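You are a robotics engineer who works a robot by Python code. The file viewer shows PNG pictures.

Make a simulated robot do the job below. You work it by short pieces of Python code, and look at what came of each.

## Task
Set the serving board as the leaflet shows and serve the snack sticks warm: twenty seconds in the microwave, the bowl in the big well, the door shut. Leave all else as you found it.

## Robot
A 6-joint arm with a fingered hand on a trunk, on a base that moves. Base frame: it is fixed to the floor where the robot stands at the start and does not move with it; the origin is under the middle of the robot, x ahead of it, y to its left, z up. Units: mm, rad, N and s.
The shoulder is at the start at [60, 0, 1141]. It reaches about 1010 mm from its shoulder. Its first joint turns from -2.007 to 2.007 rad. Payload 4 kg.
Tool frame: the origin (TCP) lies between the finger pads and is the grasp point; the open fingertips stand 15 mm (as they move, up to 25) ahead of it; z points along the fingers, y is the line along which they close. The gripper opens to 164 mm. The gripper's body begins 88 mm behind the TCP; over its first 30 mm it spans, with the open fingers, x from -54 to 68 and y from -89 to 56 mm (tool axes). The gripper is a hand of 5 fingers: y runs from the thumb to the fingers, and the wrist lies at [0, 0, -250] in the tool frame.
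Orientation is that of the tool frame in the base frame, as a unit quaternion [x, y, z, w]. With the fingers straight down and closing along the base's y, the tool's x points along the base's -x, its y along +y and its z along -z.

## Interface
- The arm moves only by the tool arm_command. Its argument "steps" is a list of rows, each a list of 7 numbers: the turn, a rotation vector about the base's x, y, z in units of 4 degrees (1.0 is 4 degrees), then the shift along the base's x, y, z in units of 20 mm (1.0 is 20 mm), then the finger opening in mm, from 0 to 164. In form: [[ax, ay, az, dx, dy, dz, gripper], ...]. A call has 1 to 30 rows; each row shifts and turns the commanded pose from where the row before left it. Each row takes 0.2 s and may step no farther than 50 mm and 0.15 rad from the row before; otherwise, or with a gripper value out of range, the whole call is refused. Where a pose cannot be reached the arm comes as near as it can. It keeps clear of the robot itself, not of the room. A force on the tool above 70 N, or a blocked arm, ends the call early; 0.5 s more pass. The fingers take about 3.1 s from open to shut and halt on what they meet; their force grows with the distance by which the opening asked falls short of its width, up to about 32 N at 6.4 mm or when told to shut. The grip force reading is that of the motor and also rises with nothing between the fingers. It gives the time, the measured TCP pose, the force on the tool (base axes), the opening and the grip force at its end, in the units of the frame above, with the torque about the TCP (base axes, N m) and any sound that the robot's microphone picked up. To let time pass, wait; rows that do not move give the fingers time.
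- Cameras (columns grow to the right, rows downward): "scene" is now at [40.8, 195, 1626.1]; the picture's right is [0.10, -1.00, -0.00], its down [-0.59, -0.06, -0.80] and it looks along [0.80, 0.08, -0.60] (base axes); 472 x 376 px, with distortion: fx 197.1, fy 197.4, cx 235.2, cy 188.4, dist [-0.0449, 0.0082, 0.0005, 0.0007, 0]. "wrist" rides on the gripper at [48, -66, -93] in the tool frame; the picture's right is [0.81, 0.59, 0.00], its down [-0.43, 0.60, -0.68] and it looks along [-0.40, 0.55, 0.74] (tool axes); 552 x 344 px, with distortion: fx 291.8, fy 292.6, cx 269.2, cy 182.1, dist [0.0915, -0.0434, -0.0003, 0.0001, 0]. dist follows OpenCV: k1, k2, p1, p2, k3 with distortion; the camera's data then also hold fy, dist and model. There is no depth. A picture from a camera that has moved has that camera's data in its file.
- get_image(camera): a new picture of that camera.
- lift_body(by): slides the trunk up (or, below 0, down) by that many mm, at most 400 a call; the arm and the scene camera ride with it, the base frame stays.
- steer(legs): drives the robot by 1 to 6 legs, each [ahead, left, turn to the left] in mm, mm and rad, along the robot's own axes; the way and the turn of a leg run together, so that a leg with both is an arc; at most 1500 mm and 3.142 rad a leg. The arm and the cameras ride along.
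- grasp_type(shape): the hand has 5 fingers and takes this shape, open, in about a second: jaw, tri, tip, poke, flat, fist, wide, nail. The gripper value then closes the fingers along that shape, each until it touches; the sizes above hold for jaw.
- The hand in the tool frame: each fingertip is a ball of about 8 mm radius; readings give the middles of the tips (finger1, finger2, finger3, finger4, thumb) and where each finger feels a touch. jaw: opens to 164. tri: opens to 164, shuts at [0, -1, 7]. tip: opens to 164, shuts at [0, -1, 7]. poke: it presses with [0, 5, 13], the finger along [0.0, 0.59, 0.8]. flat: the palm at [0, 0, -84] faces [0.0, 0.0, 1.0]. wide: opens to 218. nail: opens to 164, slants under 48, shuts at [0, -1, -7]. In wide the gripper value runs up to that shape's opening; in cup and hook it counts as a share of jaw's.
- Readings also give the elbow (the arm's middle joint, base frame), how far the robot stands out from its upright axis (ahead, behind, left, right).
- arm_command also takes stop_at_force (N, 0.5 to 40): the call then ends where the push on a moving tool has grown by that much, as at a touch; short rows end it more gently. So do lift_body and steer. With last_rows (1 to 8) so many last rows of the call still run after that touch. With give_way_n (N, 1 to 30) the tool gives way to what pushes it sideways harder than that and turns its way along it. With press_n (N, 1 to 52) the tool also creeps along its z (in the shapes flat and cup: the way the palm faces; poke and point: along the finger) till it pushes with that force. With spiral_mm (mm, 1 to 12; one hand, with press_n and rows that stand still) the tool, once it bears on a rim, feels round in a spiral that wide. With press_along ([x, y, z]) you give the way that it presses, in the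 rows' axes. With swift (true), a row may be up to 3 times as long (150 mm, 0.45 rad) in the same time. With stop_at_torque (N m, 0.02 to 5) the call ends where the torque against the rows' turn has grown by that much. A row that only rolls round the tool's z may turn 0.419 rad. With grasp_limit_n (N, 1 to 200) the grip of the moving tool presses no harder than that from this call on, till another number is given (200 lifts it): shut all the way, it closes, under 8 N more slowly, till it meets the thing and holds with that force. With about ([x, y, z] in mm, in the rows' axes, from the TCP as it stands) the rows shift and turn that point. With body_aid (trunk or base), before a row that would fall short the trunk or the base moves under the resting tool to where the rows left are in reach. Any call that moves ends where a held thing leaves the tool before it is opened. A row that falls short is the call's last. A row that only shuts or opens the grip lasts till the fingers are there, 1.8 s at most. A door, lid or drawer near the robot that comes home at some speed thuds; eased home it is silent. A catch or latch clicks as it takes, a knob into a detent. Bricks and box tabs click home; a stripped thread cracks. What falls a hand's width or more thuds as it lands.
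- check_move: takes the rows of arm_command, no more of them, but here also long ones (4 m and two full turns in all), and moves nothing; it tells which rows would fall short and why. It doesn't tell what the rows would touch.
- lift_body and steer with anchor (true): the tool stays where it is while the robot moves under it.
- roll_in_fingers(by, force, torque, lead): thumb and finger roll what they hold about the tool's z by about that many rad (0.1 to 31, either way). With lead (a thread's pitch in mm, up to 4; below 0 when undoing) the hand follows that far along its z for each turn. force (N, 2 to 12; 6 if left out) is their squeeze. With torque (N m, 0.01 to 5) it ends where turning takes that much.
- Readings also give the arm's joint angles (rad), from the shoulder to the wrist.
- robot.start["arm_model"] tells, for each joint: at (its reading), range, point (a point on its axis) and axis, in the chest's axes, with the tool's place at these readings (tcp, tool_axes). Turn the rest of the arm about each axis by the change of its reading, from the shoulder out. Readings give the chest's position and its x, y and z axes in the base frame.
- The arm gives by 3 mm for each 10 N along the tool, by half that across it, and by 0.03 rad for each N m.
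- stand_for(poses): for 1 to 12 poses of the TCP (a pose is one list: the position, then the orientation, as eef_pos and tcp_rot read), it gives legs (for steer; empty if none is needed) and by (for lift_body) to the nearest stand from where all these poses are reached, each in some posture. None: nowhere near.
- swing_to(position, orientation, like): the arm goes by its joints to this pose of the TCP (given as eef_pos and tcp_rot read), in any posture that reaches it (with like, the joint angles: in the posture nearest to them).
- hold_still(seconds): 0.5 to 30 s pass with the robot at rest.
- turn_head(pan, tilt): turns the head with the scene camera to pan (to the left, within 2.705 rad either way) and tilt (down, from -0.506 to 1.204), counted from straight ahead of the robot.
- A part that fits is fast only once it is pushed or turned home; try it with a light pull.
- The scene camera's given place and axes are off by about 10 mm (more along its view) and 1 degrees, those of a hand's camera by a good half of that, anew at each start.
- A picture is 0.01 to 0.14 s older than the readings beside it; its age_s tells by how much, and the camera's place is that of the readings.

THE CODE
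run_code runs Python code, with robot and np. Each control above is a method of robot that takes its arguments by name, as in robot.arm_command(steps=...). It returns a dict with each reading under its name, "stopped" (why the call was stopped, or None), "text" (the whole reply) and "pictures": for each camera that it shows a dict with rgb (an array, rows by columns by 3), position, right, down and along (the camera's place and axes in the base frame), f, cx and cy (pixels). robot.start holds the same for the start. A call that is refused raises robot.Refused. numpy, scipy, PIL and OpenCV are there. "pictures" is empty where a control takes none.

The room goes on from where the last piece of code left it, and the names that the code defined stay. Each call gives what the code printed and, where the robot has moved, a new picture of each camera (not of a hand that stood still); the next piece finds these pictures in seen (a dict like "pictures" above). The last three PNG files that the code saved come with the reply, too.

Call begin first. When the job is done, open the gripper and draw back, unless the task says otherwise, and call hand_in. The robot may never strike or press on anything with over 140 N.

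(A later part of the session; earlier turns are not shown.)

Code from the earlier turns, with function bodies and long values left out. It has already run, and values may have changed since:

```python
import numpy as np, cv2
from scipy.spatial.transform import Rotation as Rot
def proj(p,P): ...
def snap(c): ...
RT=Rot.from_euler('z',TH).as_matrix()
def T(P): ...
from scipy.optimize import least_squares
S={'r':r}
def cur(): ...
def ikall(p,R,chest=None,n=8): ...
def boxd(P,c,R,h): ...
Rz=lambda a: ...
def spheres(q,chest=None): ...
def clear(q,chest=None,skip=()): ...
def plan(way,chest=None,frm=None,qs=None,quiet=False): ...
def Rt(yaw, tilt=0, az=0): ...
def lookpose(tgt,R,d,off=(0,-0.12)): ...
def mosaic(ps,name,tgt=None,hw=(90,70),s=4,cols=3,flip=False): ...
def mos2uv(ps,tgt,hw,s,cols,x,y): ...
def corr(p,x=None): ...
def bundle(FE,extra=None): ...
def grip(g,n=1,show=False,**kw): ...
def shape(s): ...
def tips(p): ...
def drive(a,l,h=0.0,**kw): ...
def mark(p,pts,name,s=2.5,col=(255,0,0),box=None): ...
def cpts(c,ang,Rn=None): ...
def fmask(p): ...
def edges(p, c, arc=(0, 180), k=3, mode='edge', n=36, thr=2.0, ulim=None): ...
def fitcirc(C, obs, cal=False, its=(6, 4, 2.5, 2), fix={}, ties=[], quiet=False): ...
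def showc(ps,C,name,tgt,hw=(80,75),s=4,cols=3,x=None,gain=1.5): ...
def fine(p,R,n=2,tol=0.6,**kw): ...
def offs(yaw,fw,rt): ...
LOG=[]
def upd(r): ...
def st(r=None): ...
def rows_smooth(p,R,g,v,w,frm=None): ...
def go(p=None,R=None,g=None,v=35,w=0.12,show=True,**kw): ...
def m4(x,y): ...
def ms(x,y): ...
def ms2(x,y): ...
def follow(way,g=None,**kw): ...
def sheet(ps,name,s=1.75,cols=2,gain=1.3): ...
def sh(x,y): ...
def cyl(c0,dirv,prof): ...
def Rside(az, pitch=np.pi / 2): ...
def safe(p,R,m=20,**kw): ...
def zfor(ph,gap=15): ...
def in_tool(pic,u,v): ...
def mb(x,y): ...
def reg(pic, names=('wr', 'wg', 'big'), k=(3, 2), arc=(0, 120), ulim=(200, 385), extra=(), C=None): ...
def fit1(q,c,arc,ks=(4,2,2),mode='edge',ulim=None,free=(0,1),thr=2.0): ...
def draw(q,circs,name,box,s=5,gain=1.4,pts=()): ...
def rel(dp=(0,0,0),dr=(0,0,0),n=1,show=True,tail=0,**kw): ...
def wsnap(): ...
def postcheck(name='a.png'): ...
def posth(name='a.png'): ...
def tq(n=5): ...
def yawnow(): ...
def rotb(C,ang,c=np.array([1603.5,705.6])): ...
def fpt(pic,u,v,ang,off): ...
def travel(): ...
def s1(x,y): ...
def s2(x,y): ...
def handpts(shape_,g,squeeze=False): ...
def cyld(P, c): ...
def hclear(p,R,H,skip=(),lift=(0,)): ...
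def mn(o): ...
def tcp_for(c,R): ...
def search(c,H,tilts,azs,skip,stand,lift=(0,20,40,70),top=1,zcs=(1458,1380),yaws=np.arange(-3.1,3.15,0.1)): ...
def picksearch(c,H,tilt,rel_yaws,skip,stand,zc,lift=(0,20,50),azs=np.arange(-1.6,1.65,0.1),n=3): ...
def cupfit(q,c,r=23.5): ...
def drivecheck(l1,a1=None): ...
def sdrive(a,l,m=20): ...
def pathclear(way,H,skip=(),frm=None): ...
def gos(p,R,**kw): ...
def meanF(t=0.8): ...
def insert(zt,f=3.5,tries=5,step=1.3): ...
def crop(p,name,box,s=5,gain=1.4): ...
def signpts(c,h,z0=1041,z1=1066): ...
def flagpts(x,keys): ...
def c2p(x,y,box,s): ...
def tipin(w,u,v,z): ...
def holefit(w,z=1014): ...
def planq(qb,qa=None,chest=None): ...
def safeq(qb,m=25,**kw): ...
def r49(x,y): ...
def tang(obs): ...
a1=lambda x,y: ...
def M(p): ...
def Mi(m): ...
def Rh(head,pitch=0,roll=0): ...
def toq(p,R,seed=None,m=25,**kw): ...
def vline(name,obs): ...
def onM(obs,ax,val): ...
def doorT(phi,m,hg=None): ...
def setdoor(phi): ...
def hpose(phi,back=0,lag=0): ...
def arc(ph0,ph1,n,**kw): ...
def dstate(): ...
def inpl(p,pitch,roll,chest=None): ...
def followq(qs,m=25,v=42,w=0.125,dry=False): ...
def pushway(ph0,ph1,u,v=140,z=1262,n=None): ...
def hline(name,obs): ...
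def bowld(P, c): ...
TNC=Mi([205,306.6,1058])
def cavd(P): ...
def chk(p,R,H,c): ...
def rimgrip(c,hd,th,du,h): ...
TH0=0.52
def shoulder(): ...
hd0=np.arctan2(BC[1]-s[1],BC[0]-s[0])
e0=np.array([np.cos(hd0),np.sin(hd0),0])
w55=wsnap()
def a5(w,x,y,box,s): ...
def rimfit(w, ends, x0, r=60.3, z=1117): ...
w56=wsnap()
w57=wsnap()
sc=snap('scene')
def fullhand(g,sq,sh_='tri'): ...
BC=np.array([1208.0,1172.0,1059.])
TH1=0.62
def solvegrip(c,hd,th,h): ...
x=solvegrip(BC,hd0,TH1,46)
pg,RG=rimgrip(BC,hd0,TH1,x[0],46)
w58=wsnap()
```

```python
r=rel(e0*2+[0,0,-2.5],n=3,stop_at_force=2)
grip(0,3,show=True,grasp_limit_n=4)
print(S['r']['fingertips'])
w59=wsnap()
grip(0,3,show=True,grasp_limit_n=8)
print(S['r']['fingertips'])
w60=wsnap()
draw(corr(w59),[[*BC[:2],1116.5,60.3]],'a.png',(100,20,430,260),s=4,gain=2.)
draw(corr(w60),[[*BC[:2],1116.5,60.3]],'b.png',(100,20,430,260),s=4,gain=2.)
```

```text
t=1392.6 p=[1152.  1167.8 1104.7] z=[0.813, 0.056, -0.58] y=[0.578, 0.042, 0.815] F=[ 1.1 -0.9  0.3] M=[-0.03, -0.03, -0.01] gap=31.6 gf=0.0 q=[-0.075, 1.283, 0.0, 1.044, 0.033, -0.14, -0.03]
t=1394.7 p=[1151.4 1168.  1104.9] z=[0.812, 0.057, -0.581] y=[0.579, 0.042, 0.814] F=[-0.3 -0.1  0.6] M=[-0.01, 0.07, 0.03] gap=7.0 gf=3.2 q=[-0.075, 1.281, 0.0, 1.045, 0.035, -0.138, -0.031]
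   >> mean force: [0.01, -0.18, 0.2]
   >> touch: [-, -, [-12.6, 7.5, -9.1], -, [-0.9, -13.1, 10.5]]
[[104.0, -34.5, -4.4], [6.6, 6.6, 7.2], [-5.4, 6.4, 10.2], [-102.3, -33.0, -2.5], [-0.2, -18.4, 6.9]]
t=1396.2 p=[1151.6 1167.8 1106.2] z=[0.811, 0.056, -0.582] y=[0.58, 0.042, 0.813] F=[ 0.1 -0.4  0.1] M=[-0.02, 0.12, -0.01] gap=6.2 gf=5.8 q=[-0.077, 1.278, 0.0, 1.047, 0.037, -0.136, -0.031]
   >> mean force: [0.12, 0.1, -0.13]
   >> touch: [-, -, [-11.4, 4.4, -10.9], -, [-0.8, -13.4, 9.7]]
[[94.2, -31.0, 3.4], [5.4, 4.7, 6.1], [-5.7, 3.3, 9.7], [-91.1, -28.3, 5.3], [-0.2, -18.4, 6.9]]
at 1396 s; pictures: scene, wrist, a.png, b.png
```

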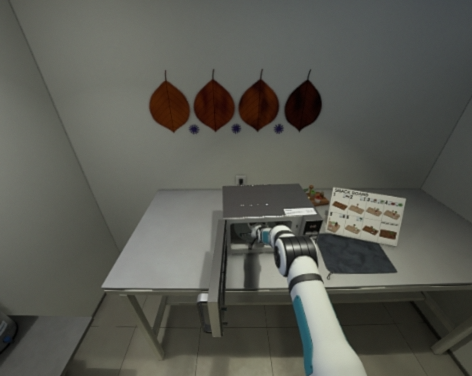

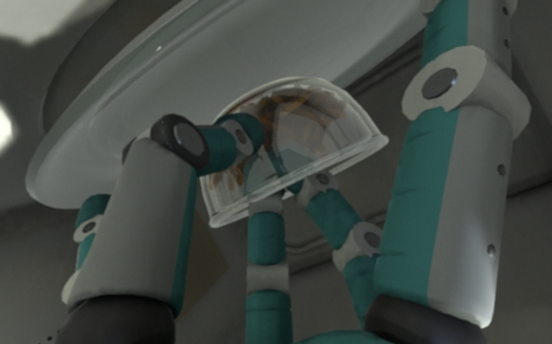

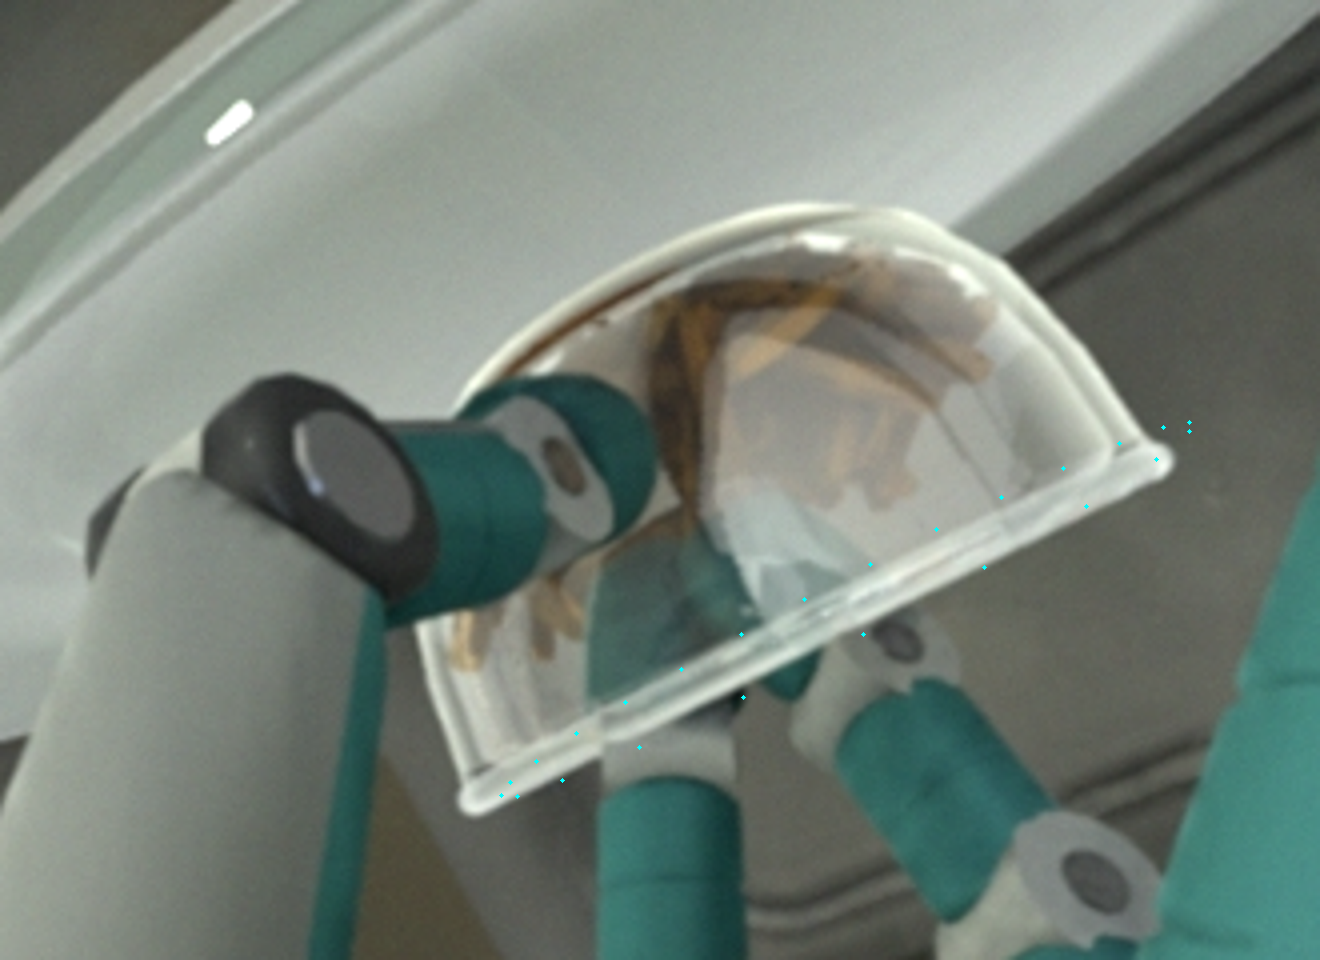

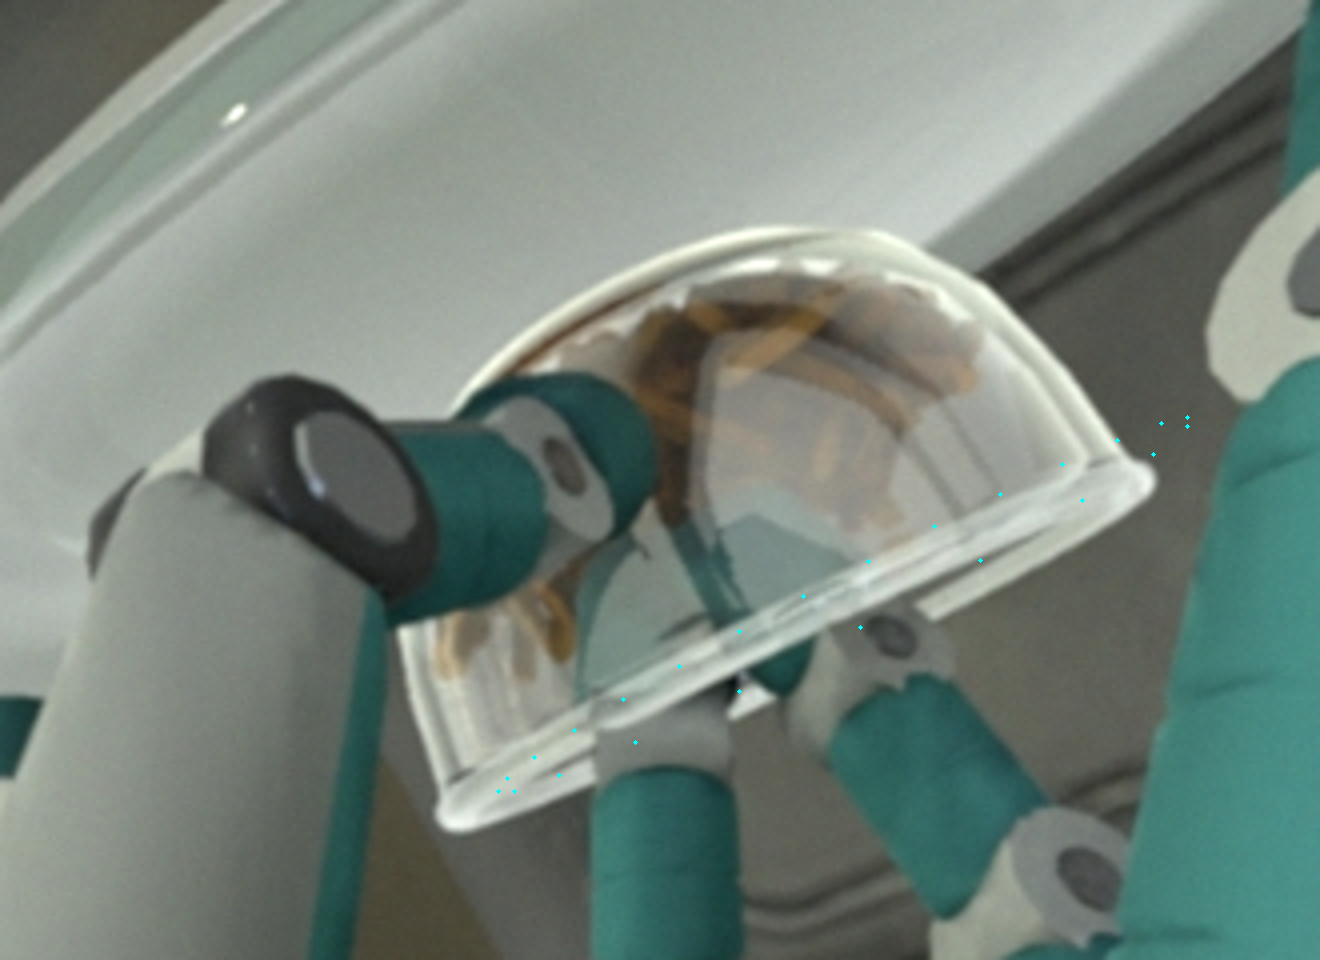

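```python
F0=meanF(1.0);M0=T(S['r']['ft_torque'])
rel([0,0,2.5],n=3,tail=3,stop_at_force=6)
rel([0,0,2.5],n=3,tail=3,stop_at_force=6)
print(S['r']['fingertips'])
w61=wsnap()
F1=meanF(6);st();print(F0,F1,S['r']['fingertips'])
w62=wsnap()
crop(w61,'a.png',(100,20,430,260),4,2.);crop(w62,'b.png',(100,20,430,260),4,2.)
```

```text
t=1398.8 p=[1153.  1169.1 1105.7] z=[0.811, 0.056, -0.582] y=[0.58, 0.042, 0.813] F=[-0.8 -1.4 -1.6] M=[-0.0, 0.11, 0.0] gap=6.0 gf=7.7 q=[-0.079, 1.279, 0.0, 1.044, 0.049, -0.134, -0.042]
   >> mean force: [0.19, -0.11, -1.78]
   >> touch: [-, -, [-9.5, 2.9, -12.5], -, [-1.4, -12.5, 9.6]]
t=1400.2 p=[1151.4 1168.4 1108.8] z=[0.811, 0.056, -0.582] y=[0.58, 0.042, 0.813] F=[ 0.8  0.8 -1.4] M=[0.03, 0.14, 0.0] gap=6.1 gf=8.8 q=[-0.079, 1.271, 0.0, 1.052, 0.047, -0.134, -0.042]
   >> mean force: [0.0, 0.26, -1.59]
   >> touch: [-, -, [-8.8, 1.8, -13.0], -, [-0.4, -13.3, 9.1]]
[[94.2, -31.0, 3.4], [6.8, 3.2, 5.7], [-5.2, 1.7, 9.3], [-88.9, -29.5, 5.4], [0.0, -18.2, 7.0]]
t=1406.2 p=[1151.4 1168.3 1108.8] z=[0.811, 0.056, -0.582] y=[0.58, 0.042, 0.813] F=[ 0.2  0.1 -2.5] M=[-0.0, 0.11, -0.01] gap=6.2 gf=7.8 q=[-0.079, 1.271, 0.0, 1.052, 0.047, -0.134, -0.042]
   >> mean force: [0.08, -0.08, -2.11]
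   >> touch: [-, -, [-8.4, 2.7, -12.4], -, [-0.7, -13.5, 9.2]]
[ 0.   0.2 -0.2] [ 0.1 -0.1 -2.1] [[94.2, -31.0, 3.4], [6.8, 3.2, 5.7], [-5.2, 1.7, 9.3], [-88.9, -29.5, 5.4], [0.3, -17.2, 7.0]]
at 1406 s; pictures: scene, wrist, a.png, b.png
```

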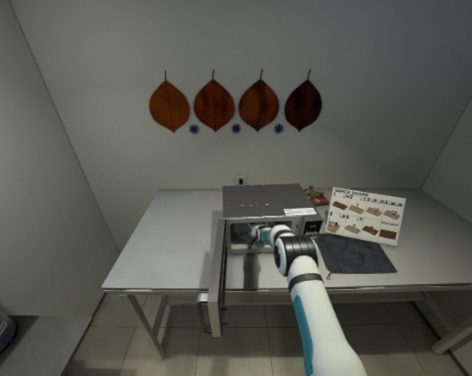

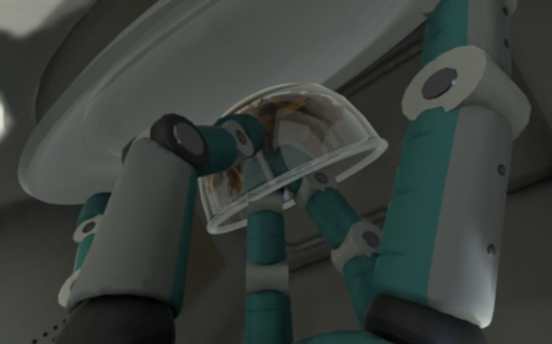

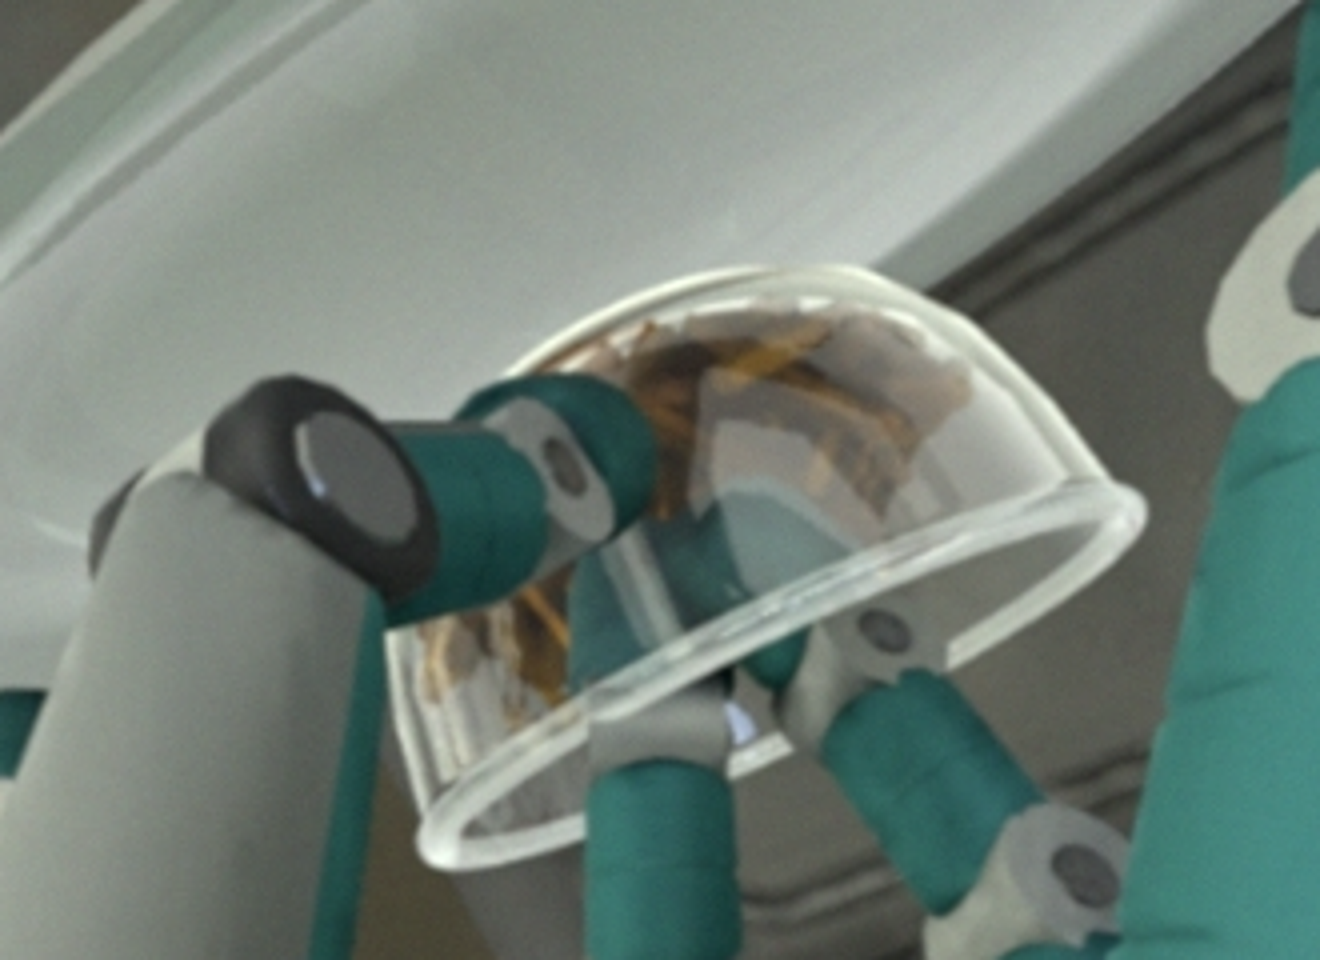

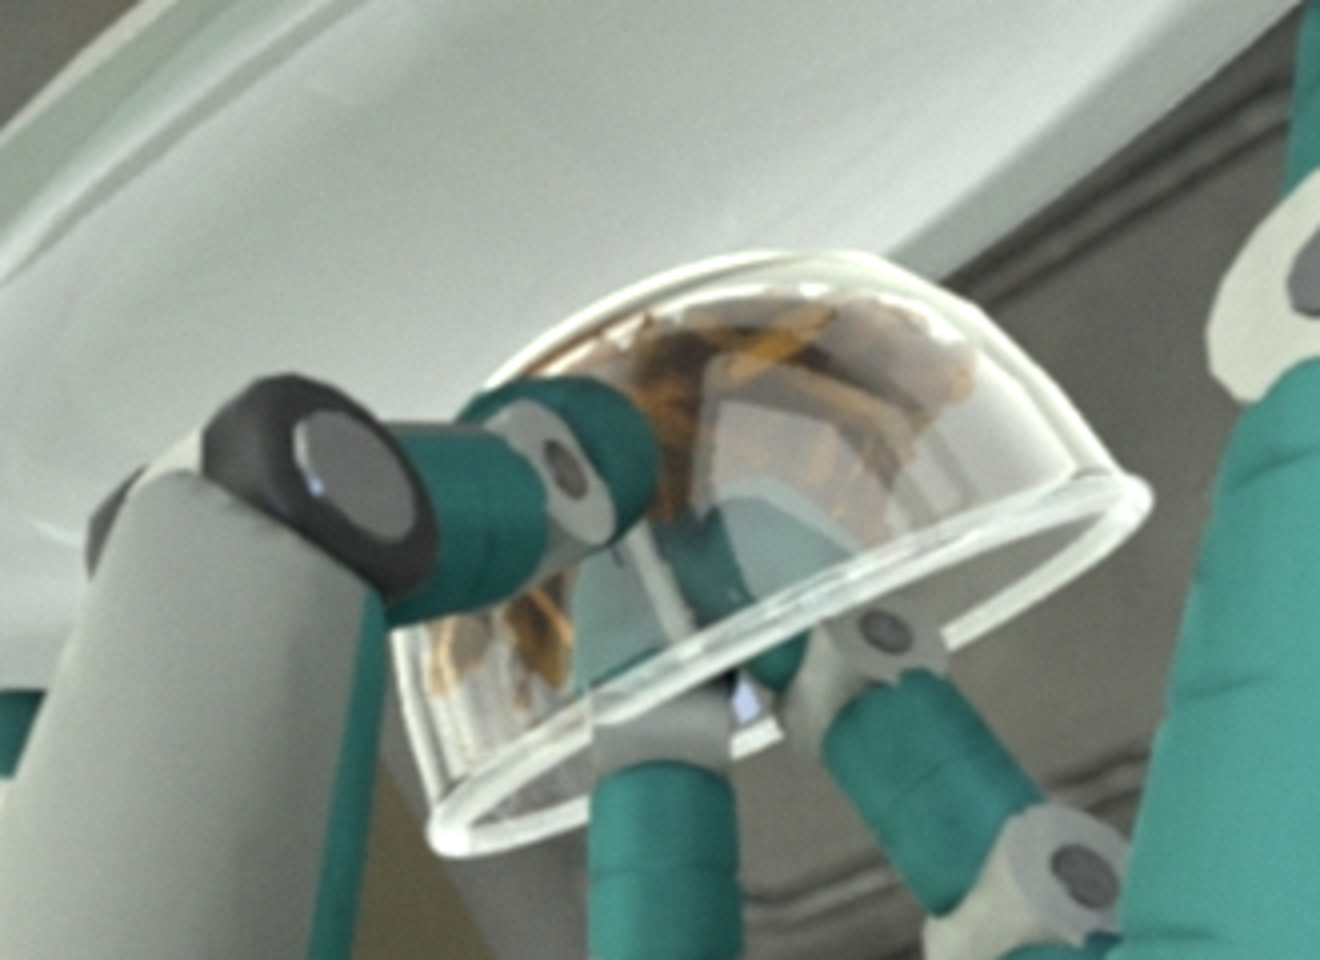

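```python
def rimpose(w,pts,x0):
    q=corr(w);pts=np.array(pts)
    def circ(x):
        Rb=Rot.from_rotvec([x[3],x[4],0]).as_matrix();t=np.linspace(0,6.283,720)
        return (x[:3]+(np.c_[np.cos(t),np.sin(t),0*t]*58.0)@Rb.T)@RT.T
    def f(x):
        uv=proj(q,circ(x));return [np.linalg.norm(uv-p,axis=1).min() for p in pts]
    s=least_squares(f,x0,x_scale=[1,1,1,.02,.02],diff_step=None);return s.x,np.round(s.fun,1)
cv=lambda l:[(100+x/4-.5,20+y/4-.5) for x,y in l]
P62=cv([(445,832),(520,752),(640,672),(760,612),(880,558),(1000,512),(1090,488),(1135,498),(1080,556),(1000,610),(760,737),(560,818),(490,838)])
x62,r_=rimpose(w62,P62,[1205,1165,1135,0,-0.3]);print(np.round(x62,3).tolist(),r_)
P61=cv([(435,845),(520,752),(640,672),(760,608),(880,556),(1000,513),(1085,494),(1130,512),(1080,577),(1000,628),(765,755),(560,833),(480,855)])
x61,r_=rimpose(w61,P61,[1205,1165,1135,0,-0.3]);print(np.round(x61,3).tolist(),r_)
print(meanF(8),S['r']['fingertips']);st()
w63=wsnap();crop(w63,'b.png',(100,20,430,260),4,2.)
```

```text
[1199.807, 1164.391, 1126.933, -0.028, -0.251] [0.5 0.6 0.8 0.3 0.2 0.4 0.1 0.6 0.2 0.3 0.2 0.1 0.4]
[1197.832, 1163.449, 1128.461, -0.038, -0.284] [0.1 0.9 0.2 0.6 0.1 0.2 0.3 0.  0.9 0.3 0.3 0.7 0.4]
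[ 0.  -0.1 -2.1] [[94.2, -31.0, 3.4], [6.8, 3.2, 5.7], [-4.9, 1.7, 10.0], [-88.9, -29.5, 5.4], [0.3, -17.2, 7.0]]
t=1414.2 p=[1151.4 1168.3 1108.8] z=[0.811, 0.056, -0.582] y=[0.58, 0.042, 0.813] F=[-0.9  0.5 -2.8] M=[0.02, 0.12, -0.01] gap=6.3 gf=8.1 q=[-0.079, 1.271, 0.0, 1.052, 0.047, -0.134, -0.042]
   >> mean force: [-0.03, -0.14, -2.13]
   >> touch: [-, -, [-9.2, 1.7, -11.6], -, [-1.3, -12.8, 8.3]]
at 1414 s; pictures: scene, wrist, b.png
```

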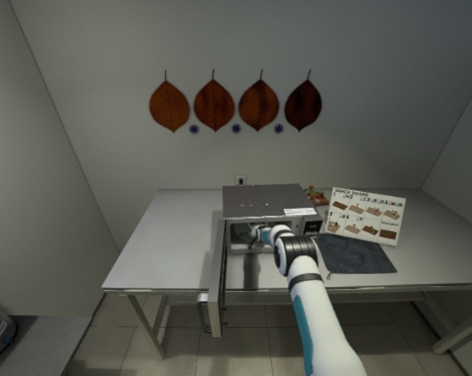

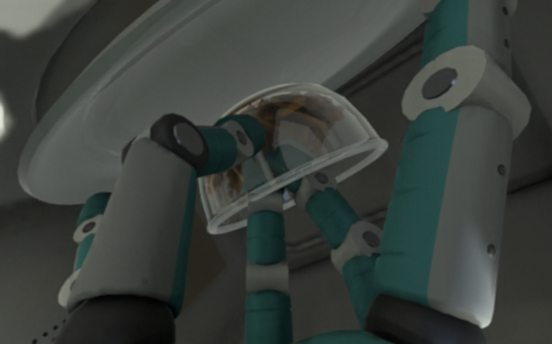

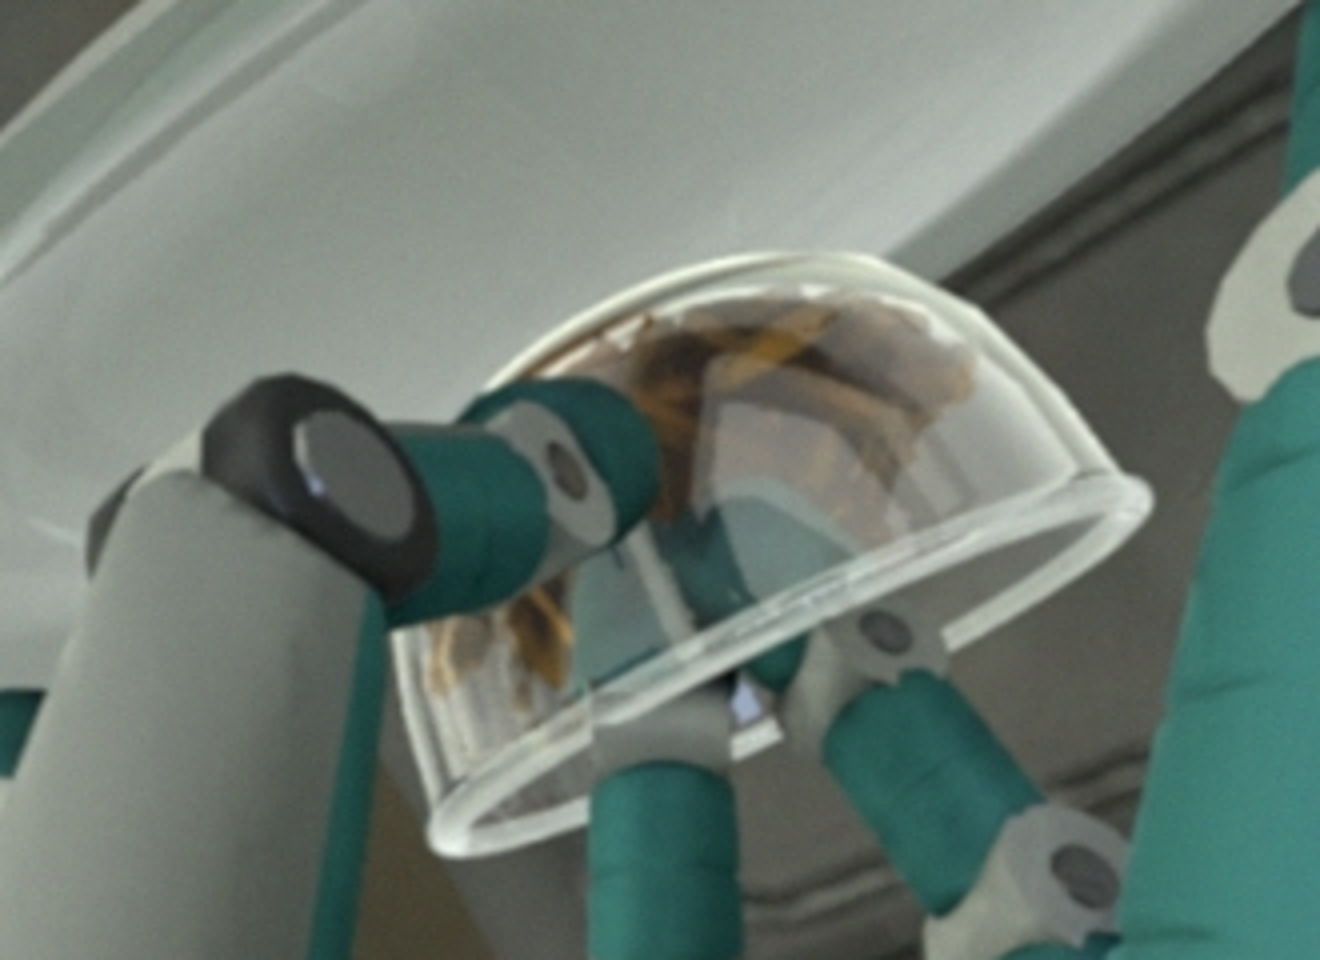

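```python
rel([4,8,0],n=6,stop_at_force=3,show=False)
r=rel([0,0,-6],n=10,stop_at_force=1.6);print(meanF(0.6))
grip(0,2,grasp_limit_n=4);grip(0,2,grasp_limit_n=2,show=True)
w64=wsnap()
for g in (10,14,18,22,26,32): grip(g,1,grasp_limit_n=4)
st()
w65=wsnap()
crop(w64,'a.png',(100,20,430,260),4,2.);crop(w65,'b.png',(100,20,430,260),4,2.)
```

```text
t=1418.1 p=[1155.7 1176.2 1103. ] z=[0.811, 0.056, -0.582] y=[0.58, 0.042, 0.813] F=[ 0.4 -0.5 -2.8] M=[-0.01, 0.14, 0.01] gap=7.0 gf=8.5 q=[-0.089, 1.299, 0.0, 1.012, 0.127, -0.122, -0.115]
   >> touch: [-, -, [-9.6, 2.7, -12.2], -, [-1.5, -11.9, 9.1]]
[ 0.1  0.2 -1.9]
t=1421.1 p=[1154.7 1176.1 1102.7] z=[0.813, 0.056, -0.58] y=[0.578, 0.042, 0.815] F=[0.  0.  0.8] M=[0.03, 0.04, -0.01] gap=6.7 gf=2.1 q=[-0.089, 1.3, 0.0, 1.014, 0.127, -0.129, -0.115]
   >> mean force: [0.1, -0.11, -1.11]
   >> touch: [-, -, [-9.8, 2.4, -12.4], -, [-2.1, -12.1, 10.3]]
t=1435.8 p=[1156.4 1177.5 1101.9] z=[0.813, 0.056, -0.58] y=[0.578, 0.042, 0.815] F=[ 0.  -0.1  1.1] M=[0.02, 0.04, 0.02] gap=32.0 gf=0.2 q=[-0.089, 1.304, 0.0, 1.009, 0.131, -0.127, -0.119]
   >> mean force: [-0.07, -0.31, 0.23]
at 1436 s; pictures: scene, wrist, a.png, b.png
```

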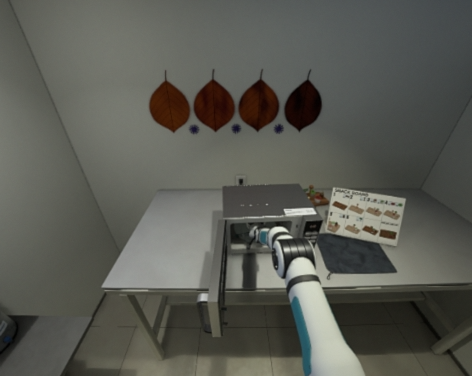

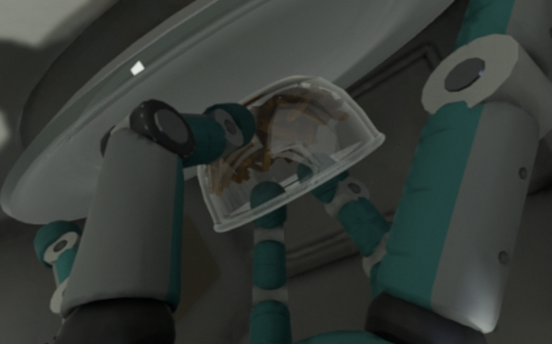

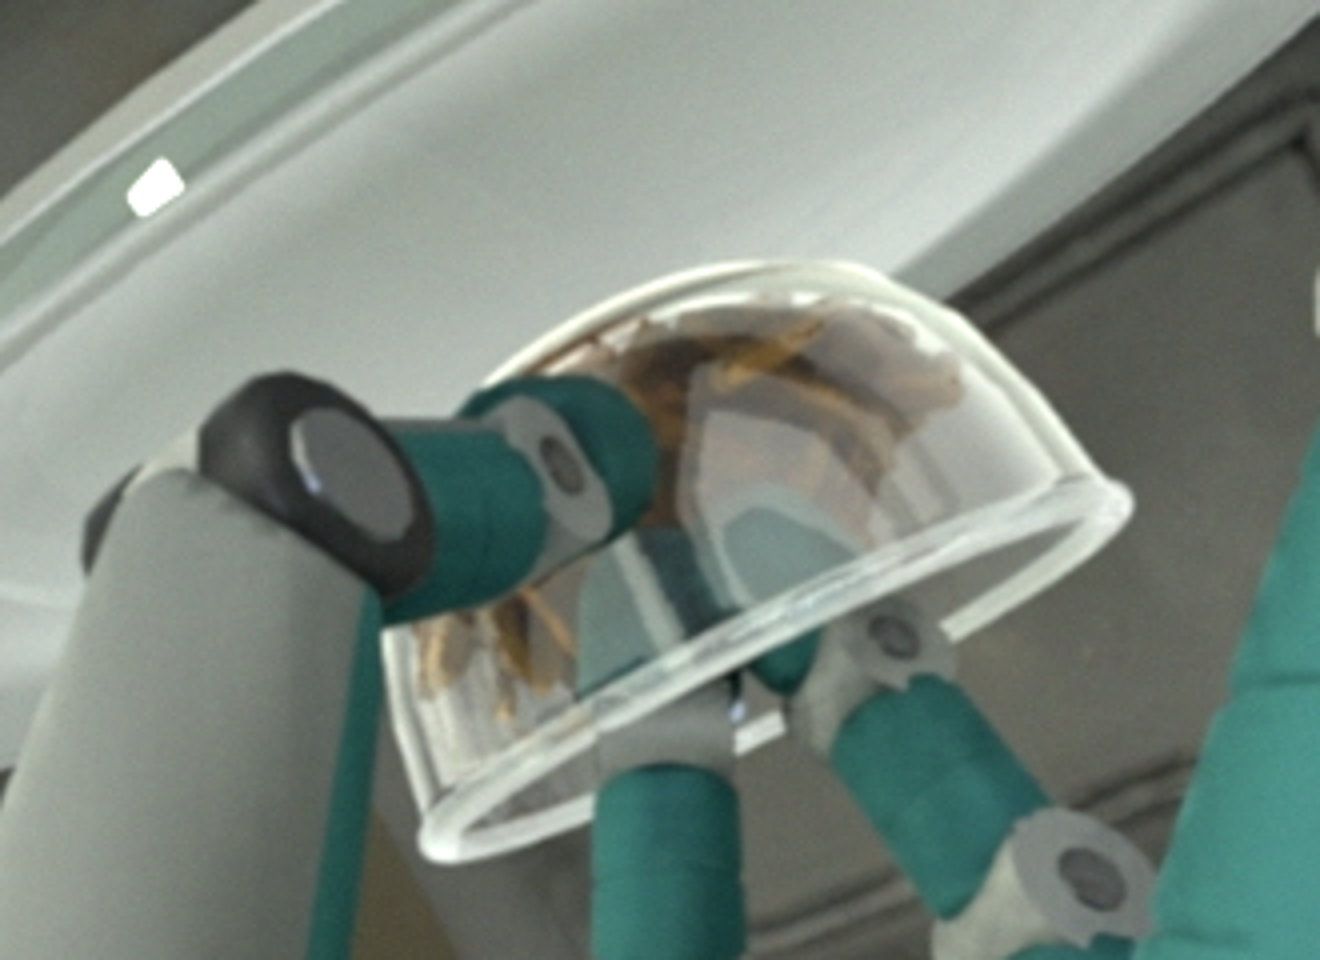

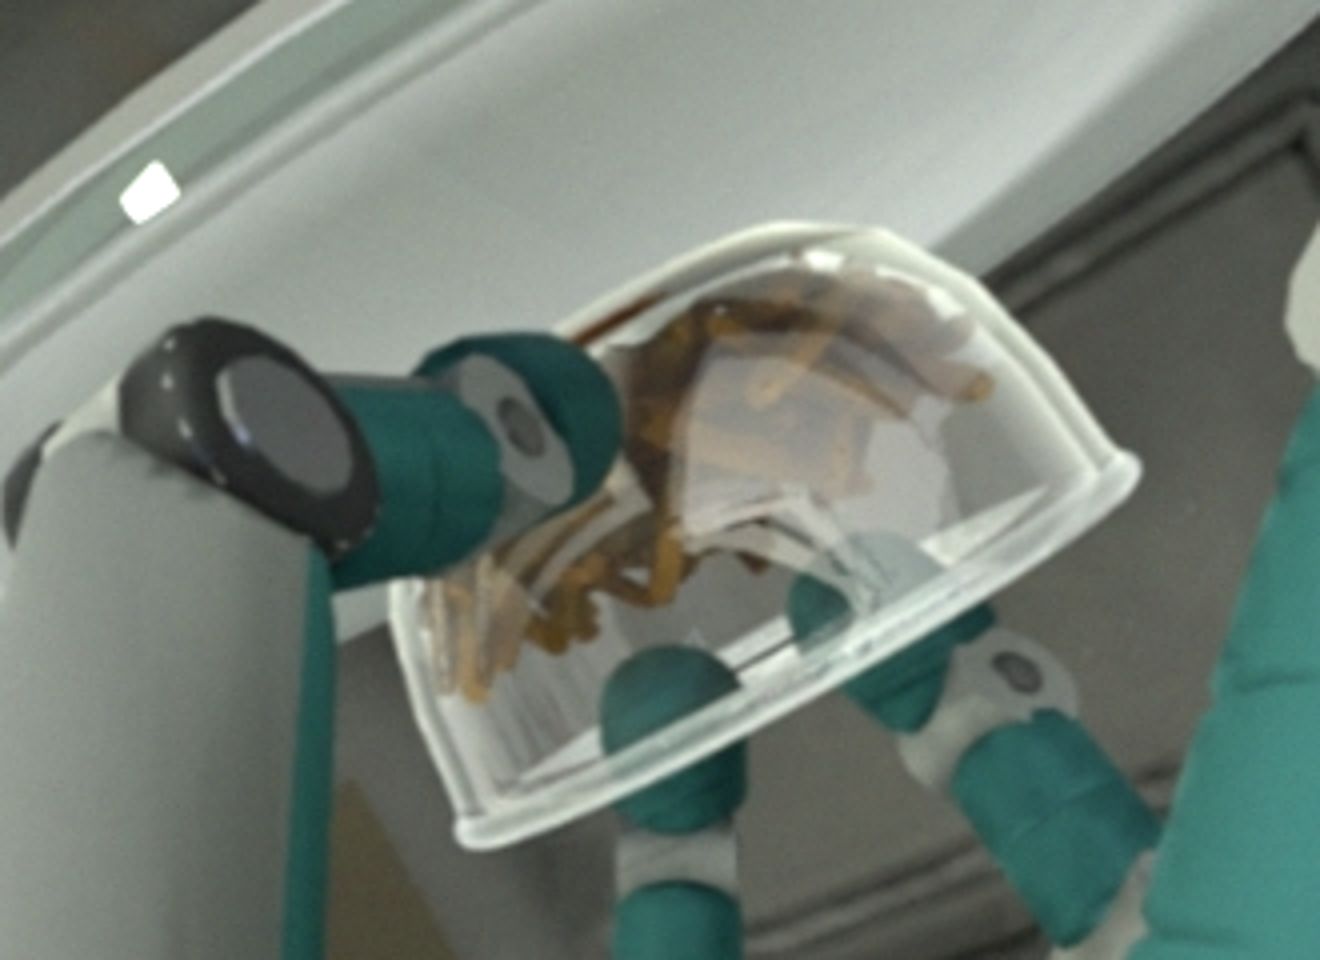

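```python
print(rimfit(w65,cv([(454,837),(1142,466)]),BC))
p,R=cur();R52=Rh(hd0,0.52,0)
gos(p+[0,0,8]-e0*1,R,v=3,stop_at_force=2)
grip(42,1)
gos(p+[0,0,20]-e0*5,R52,v=3,w=0.02,stop_at_force=2)
gos(p+[0,0,22]-e0*55,R52,v=6,stop_at_force=2);st()
w66=wsnap();crop(w66,'a.png',(120,0,430,240),4,2.)
gos(p+[0,0,40]-e0*180,R52,v=12)
```

```text
(array([1209.1, 1173.7, 1115.1]), array([ 0.2,  0.3, -0.1, -0.2, -0.6]))
t=1441.3 p=[1100.6 1173.6 1123. ] z=[0.867, 0.07, -0.494] y=[0.492, 0.041, 0.869] F=[ 0.5  0.1 -0.2] M=[-0.02, -0.02, 0.02] gap=42.1 gf=0.1 q=[-0.091, 1.133, 0.0, 1.377, 0.026, -0.426, -0.017]
at 1444 s; pictures: scene, wrist, a.png
```

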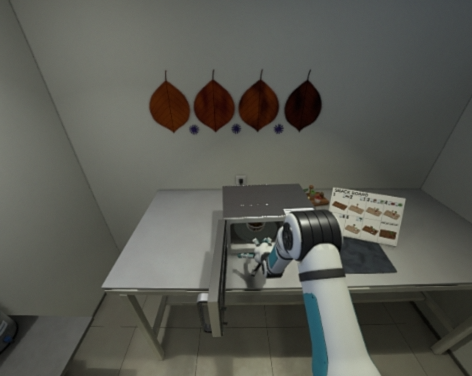

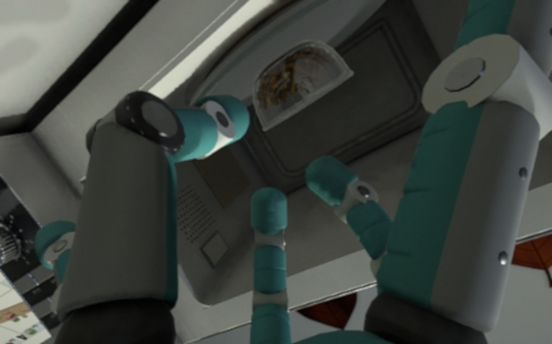

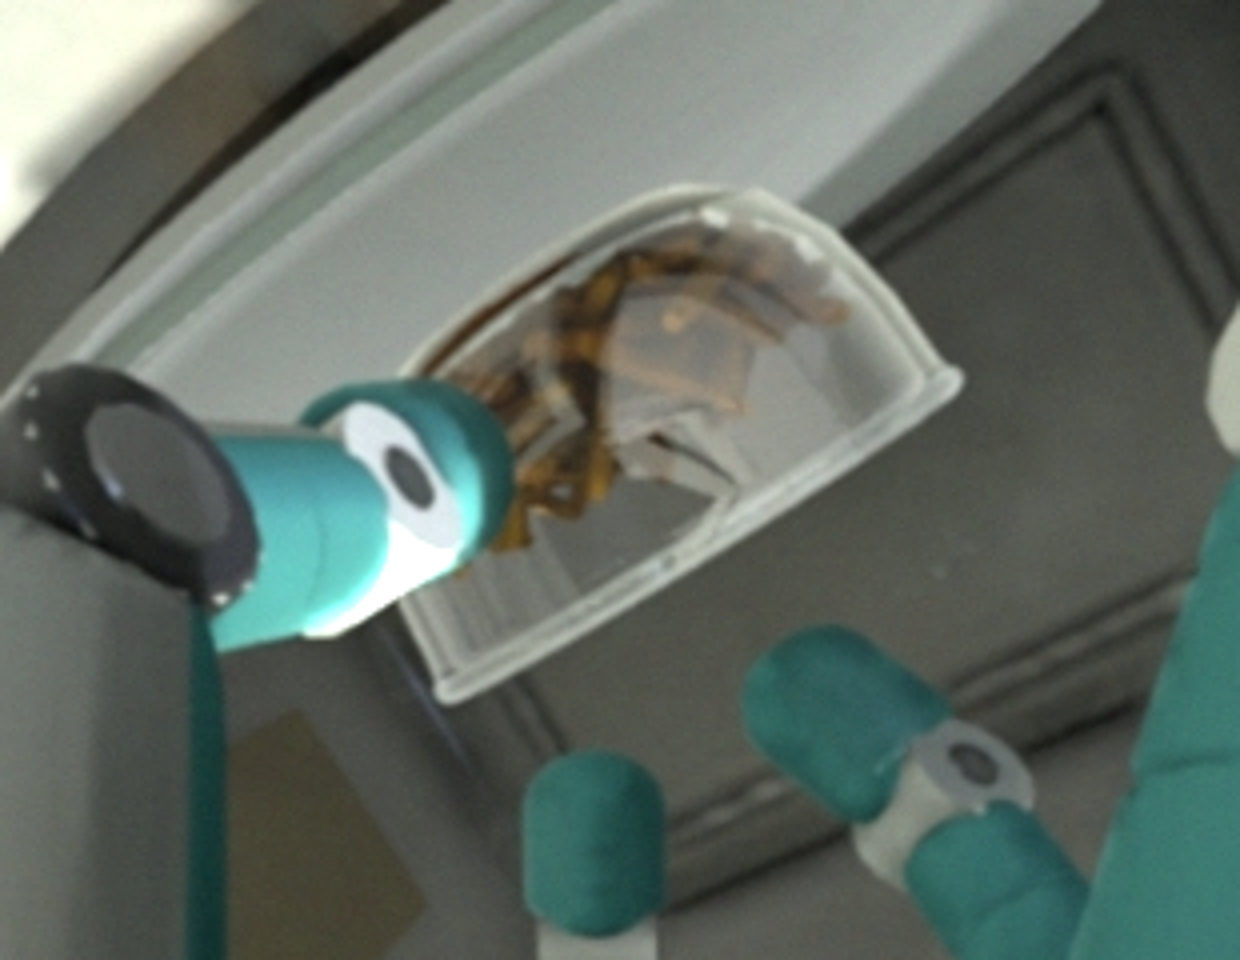

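```python
print(rimfit(w66,[a5(w66,435,692,(120,0),4)[1:],a5(w66,964,377,(120,0),4)[1:]],BC))
def tovert(p=(850,1150,1335.)):
    p=np.array(p);p0=cur()[0]
    qs=[inpl(np.array([900,1150,1190.]),0.55,0)[0],inpl(np.array([870,1150,1270.]),0.95,0)[0],inpl(p,1.45,0)[0]]
    followq(qs,m=15)
tovert()
shape('jaw');grip(8,3,grasp_limit_n=8)
RV=Rt(0.0,0.05,0)
safe(doorT(1.58,[-75,175,1335]),RV,v=25,m=15)
w67=wsnap()
pts=[doorT(1.58,[u,v,1272]) for u in (1,33) for v in range(93,500,20)]
draw(corr(w67),[],'a.png',(0,0,552,344),s=3,pts=pts)
```

```text
(array([1209.3, 1173. , 1115.8]), array([ 0.3,  0.5, -0.3, -0.4, -0.3]))
t=1447.5 p=[ 848.9 1148.5 1334.8] z=[0.112, 0.008, -0.994] y=[0.991, 0.077, 0.112] F=[0.3 0.3 0.4] M=[0.03, 0.01, 0.03] gap=42.1 gf=0.1 q=[-0.086, 0.393, 0.0, 1.689, -0.002, 0.944, 0.012]
t=1455.9 p=[ 709.9 1438.2 1335.7] z=[0.049, -0.001, -0.999] y=[0.999, 0.008, 0.049] F=[-0.8  0.6 -0.6] M=[-0.0, -0.05, 0.02] gap=8.5 gf=0.0 q=[-0.677, 0.375, 0.0, 1.709, -0.04, 1.019, 0.693]
at 1456 s; pictures: scene, wrist, a.png
```

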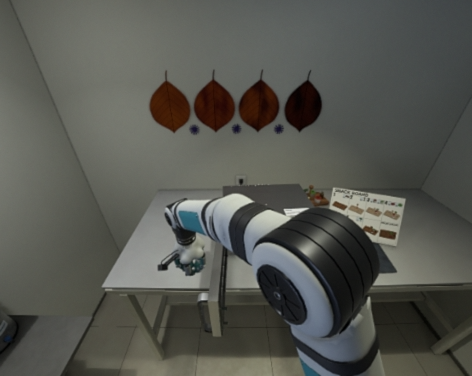

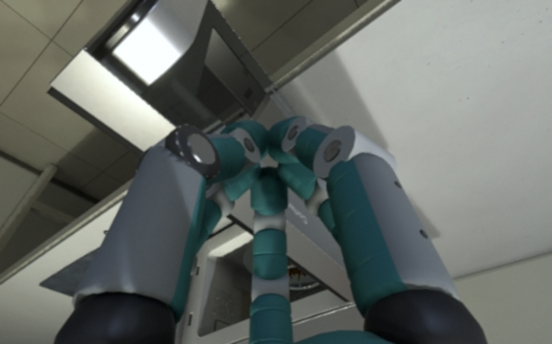

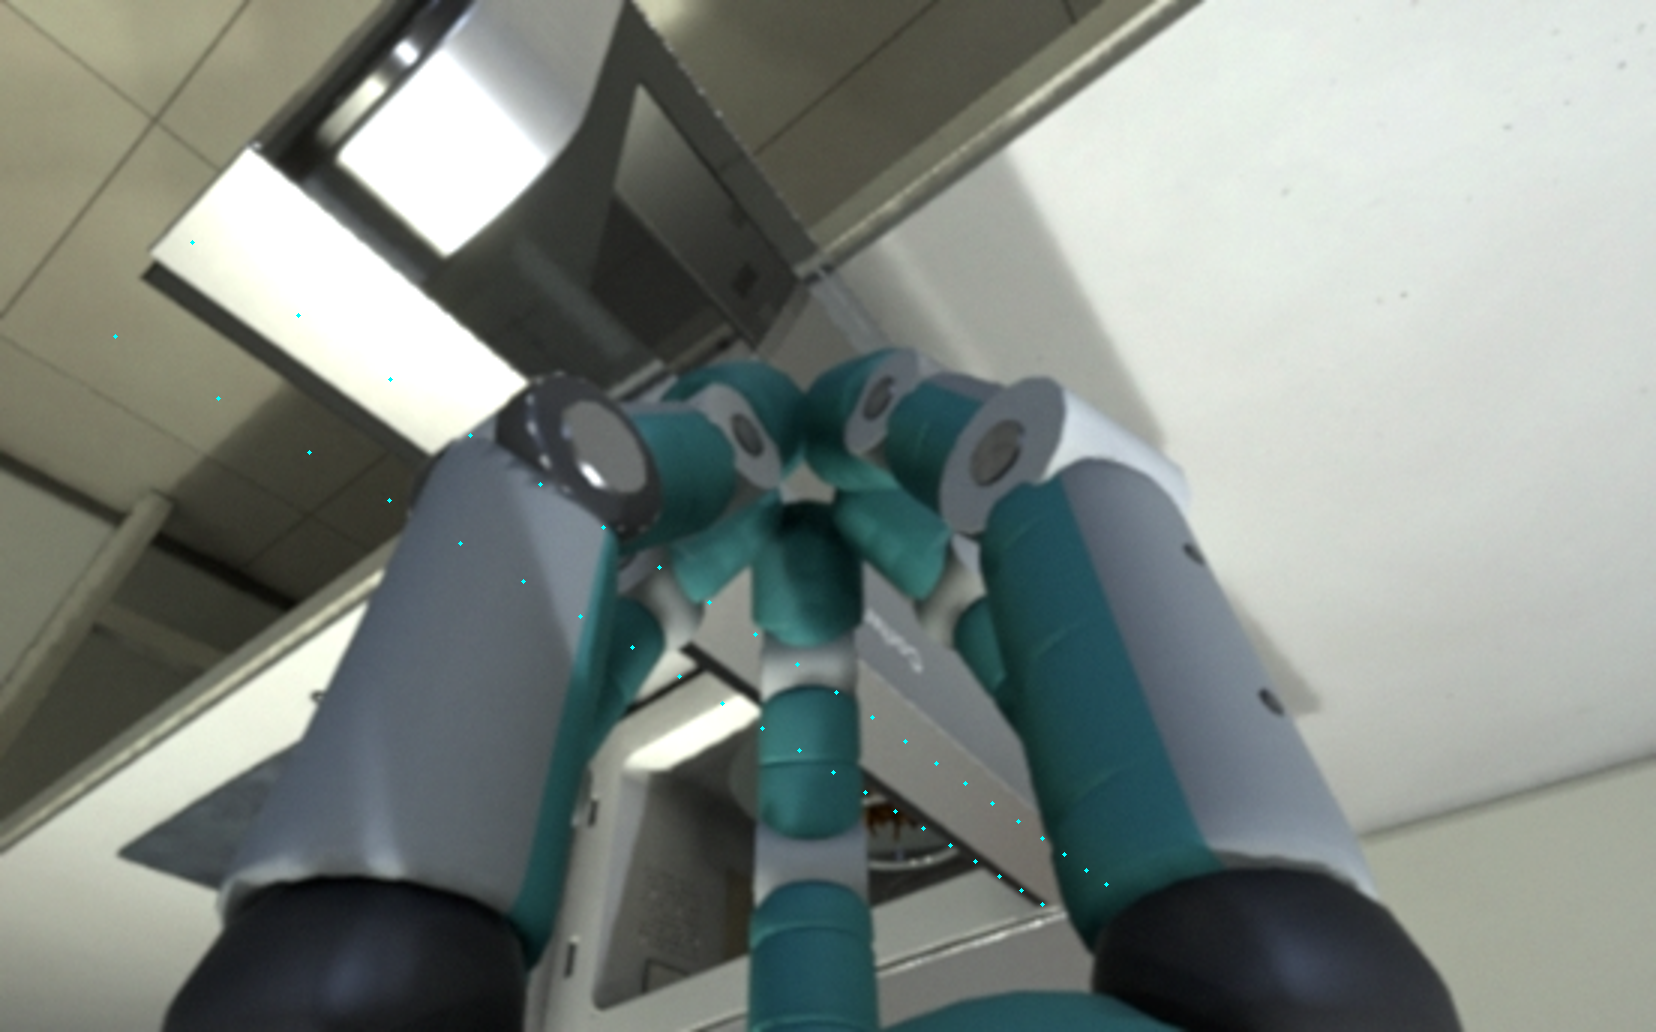

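```python
def closedoor(fast=False):
    gos(doorT(1.74,[-28,185,1262]),RV,v=12,stop_at_force=4)
    way=pushway(1.74,0.14,-28,v=185,n=32)
    if fast: 
        r=follow(pushway(1.74,1.56,-28,v=185,n=8));r=follow(pushway(1.56,0.3,-28,v=185,n=27));r=follow(pushway(0.3,0.14,-28,v=185,n=10))
    else: r=follow(way,stop_at_force=6)
    return r
r=closedoor()
w68=wsnap()
pts=[doorT(0.14,[u,v,1272]) for u in (1,33) for v in range(93,500,20)]
draw(corr(w68),[],'a.png',(0,0,552,344),s=3,pts=pts)
```

```text
t=1480.5 p=[ 955.2 1046.8 1262.6] z=[0.048, 0.004, -0.999] y=[0.999, -0.001, 0.048] F=[ 0.3 -0.1 -0.1] M=[0.04, -0.02, 0.0] gap=8.5 gf=0.1 q=[0.086, 0.81, 0.0, 1.204, 0.01, 1.079, -0.086]
at 1480 s; pictures: scene, wrist, a.png
```

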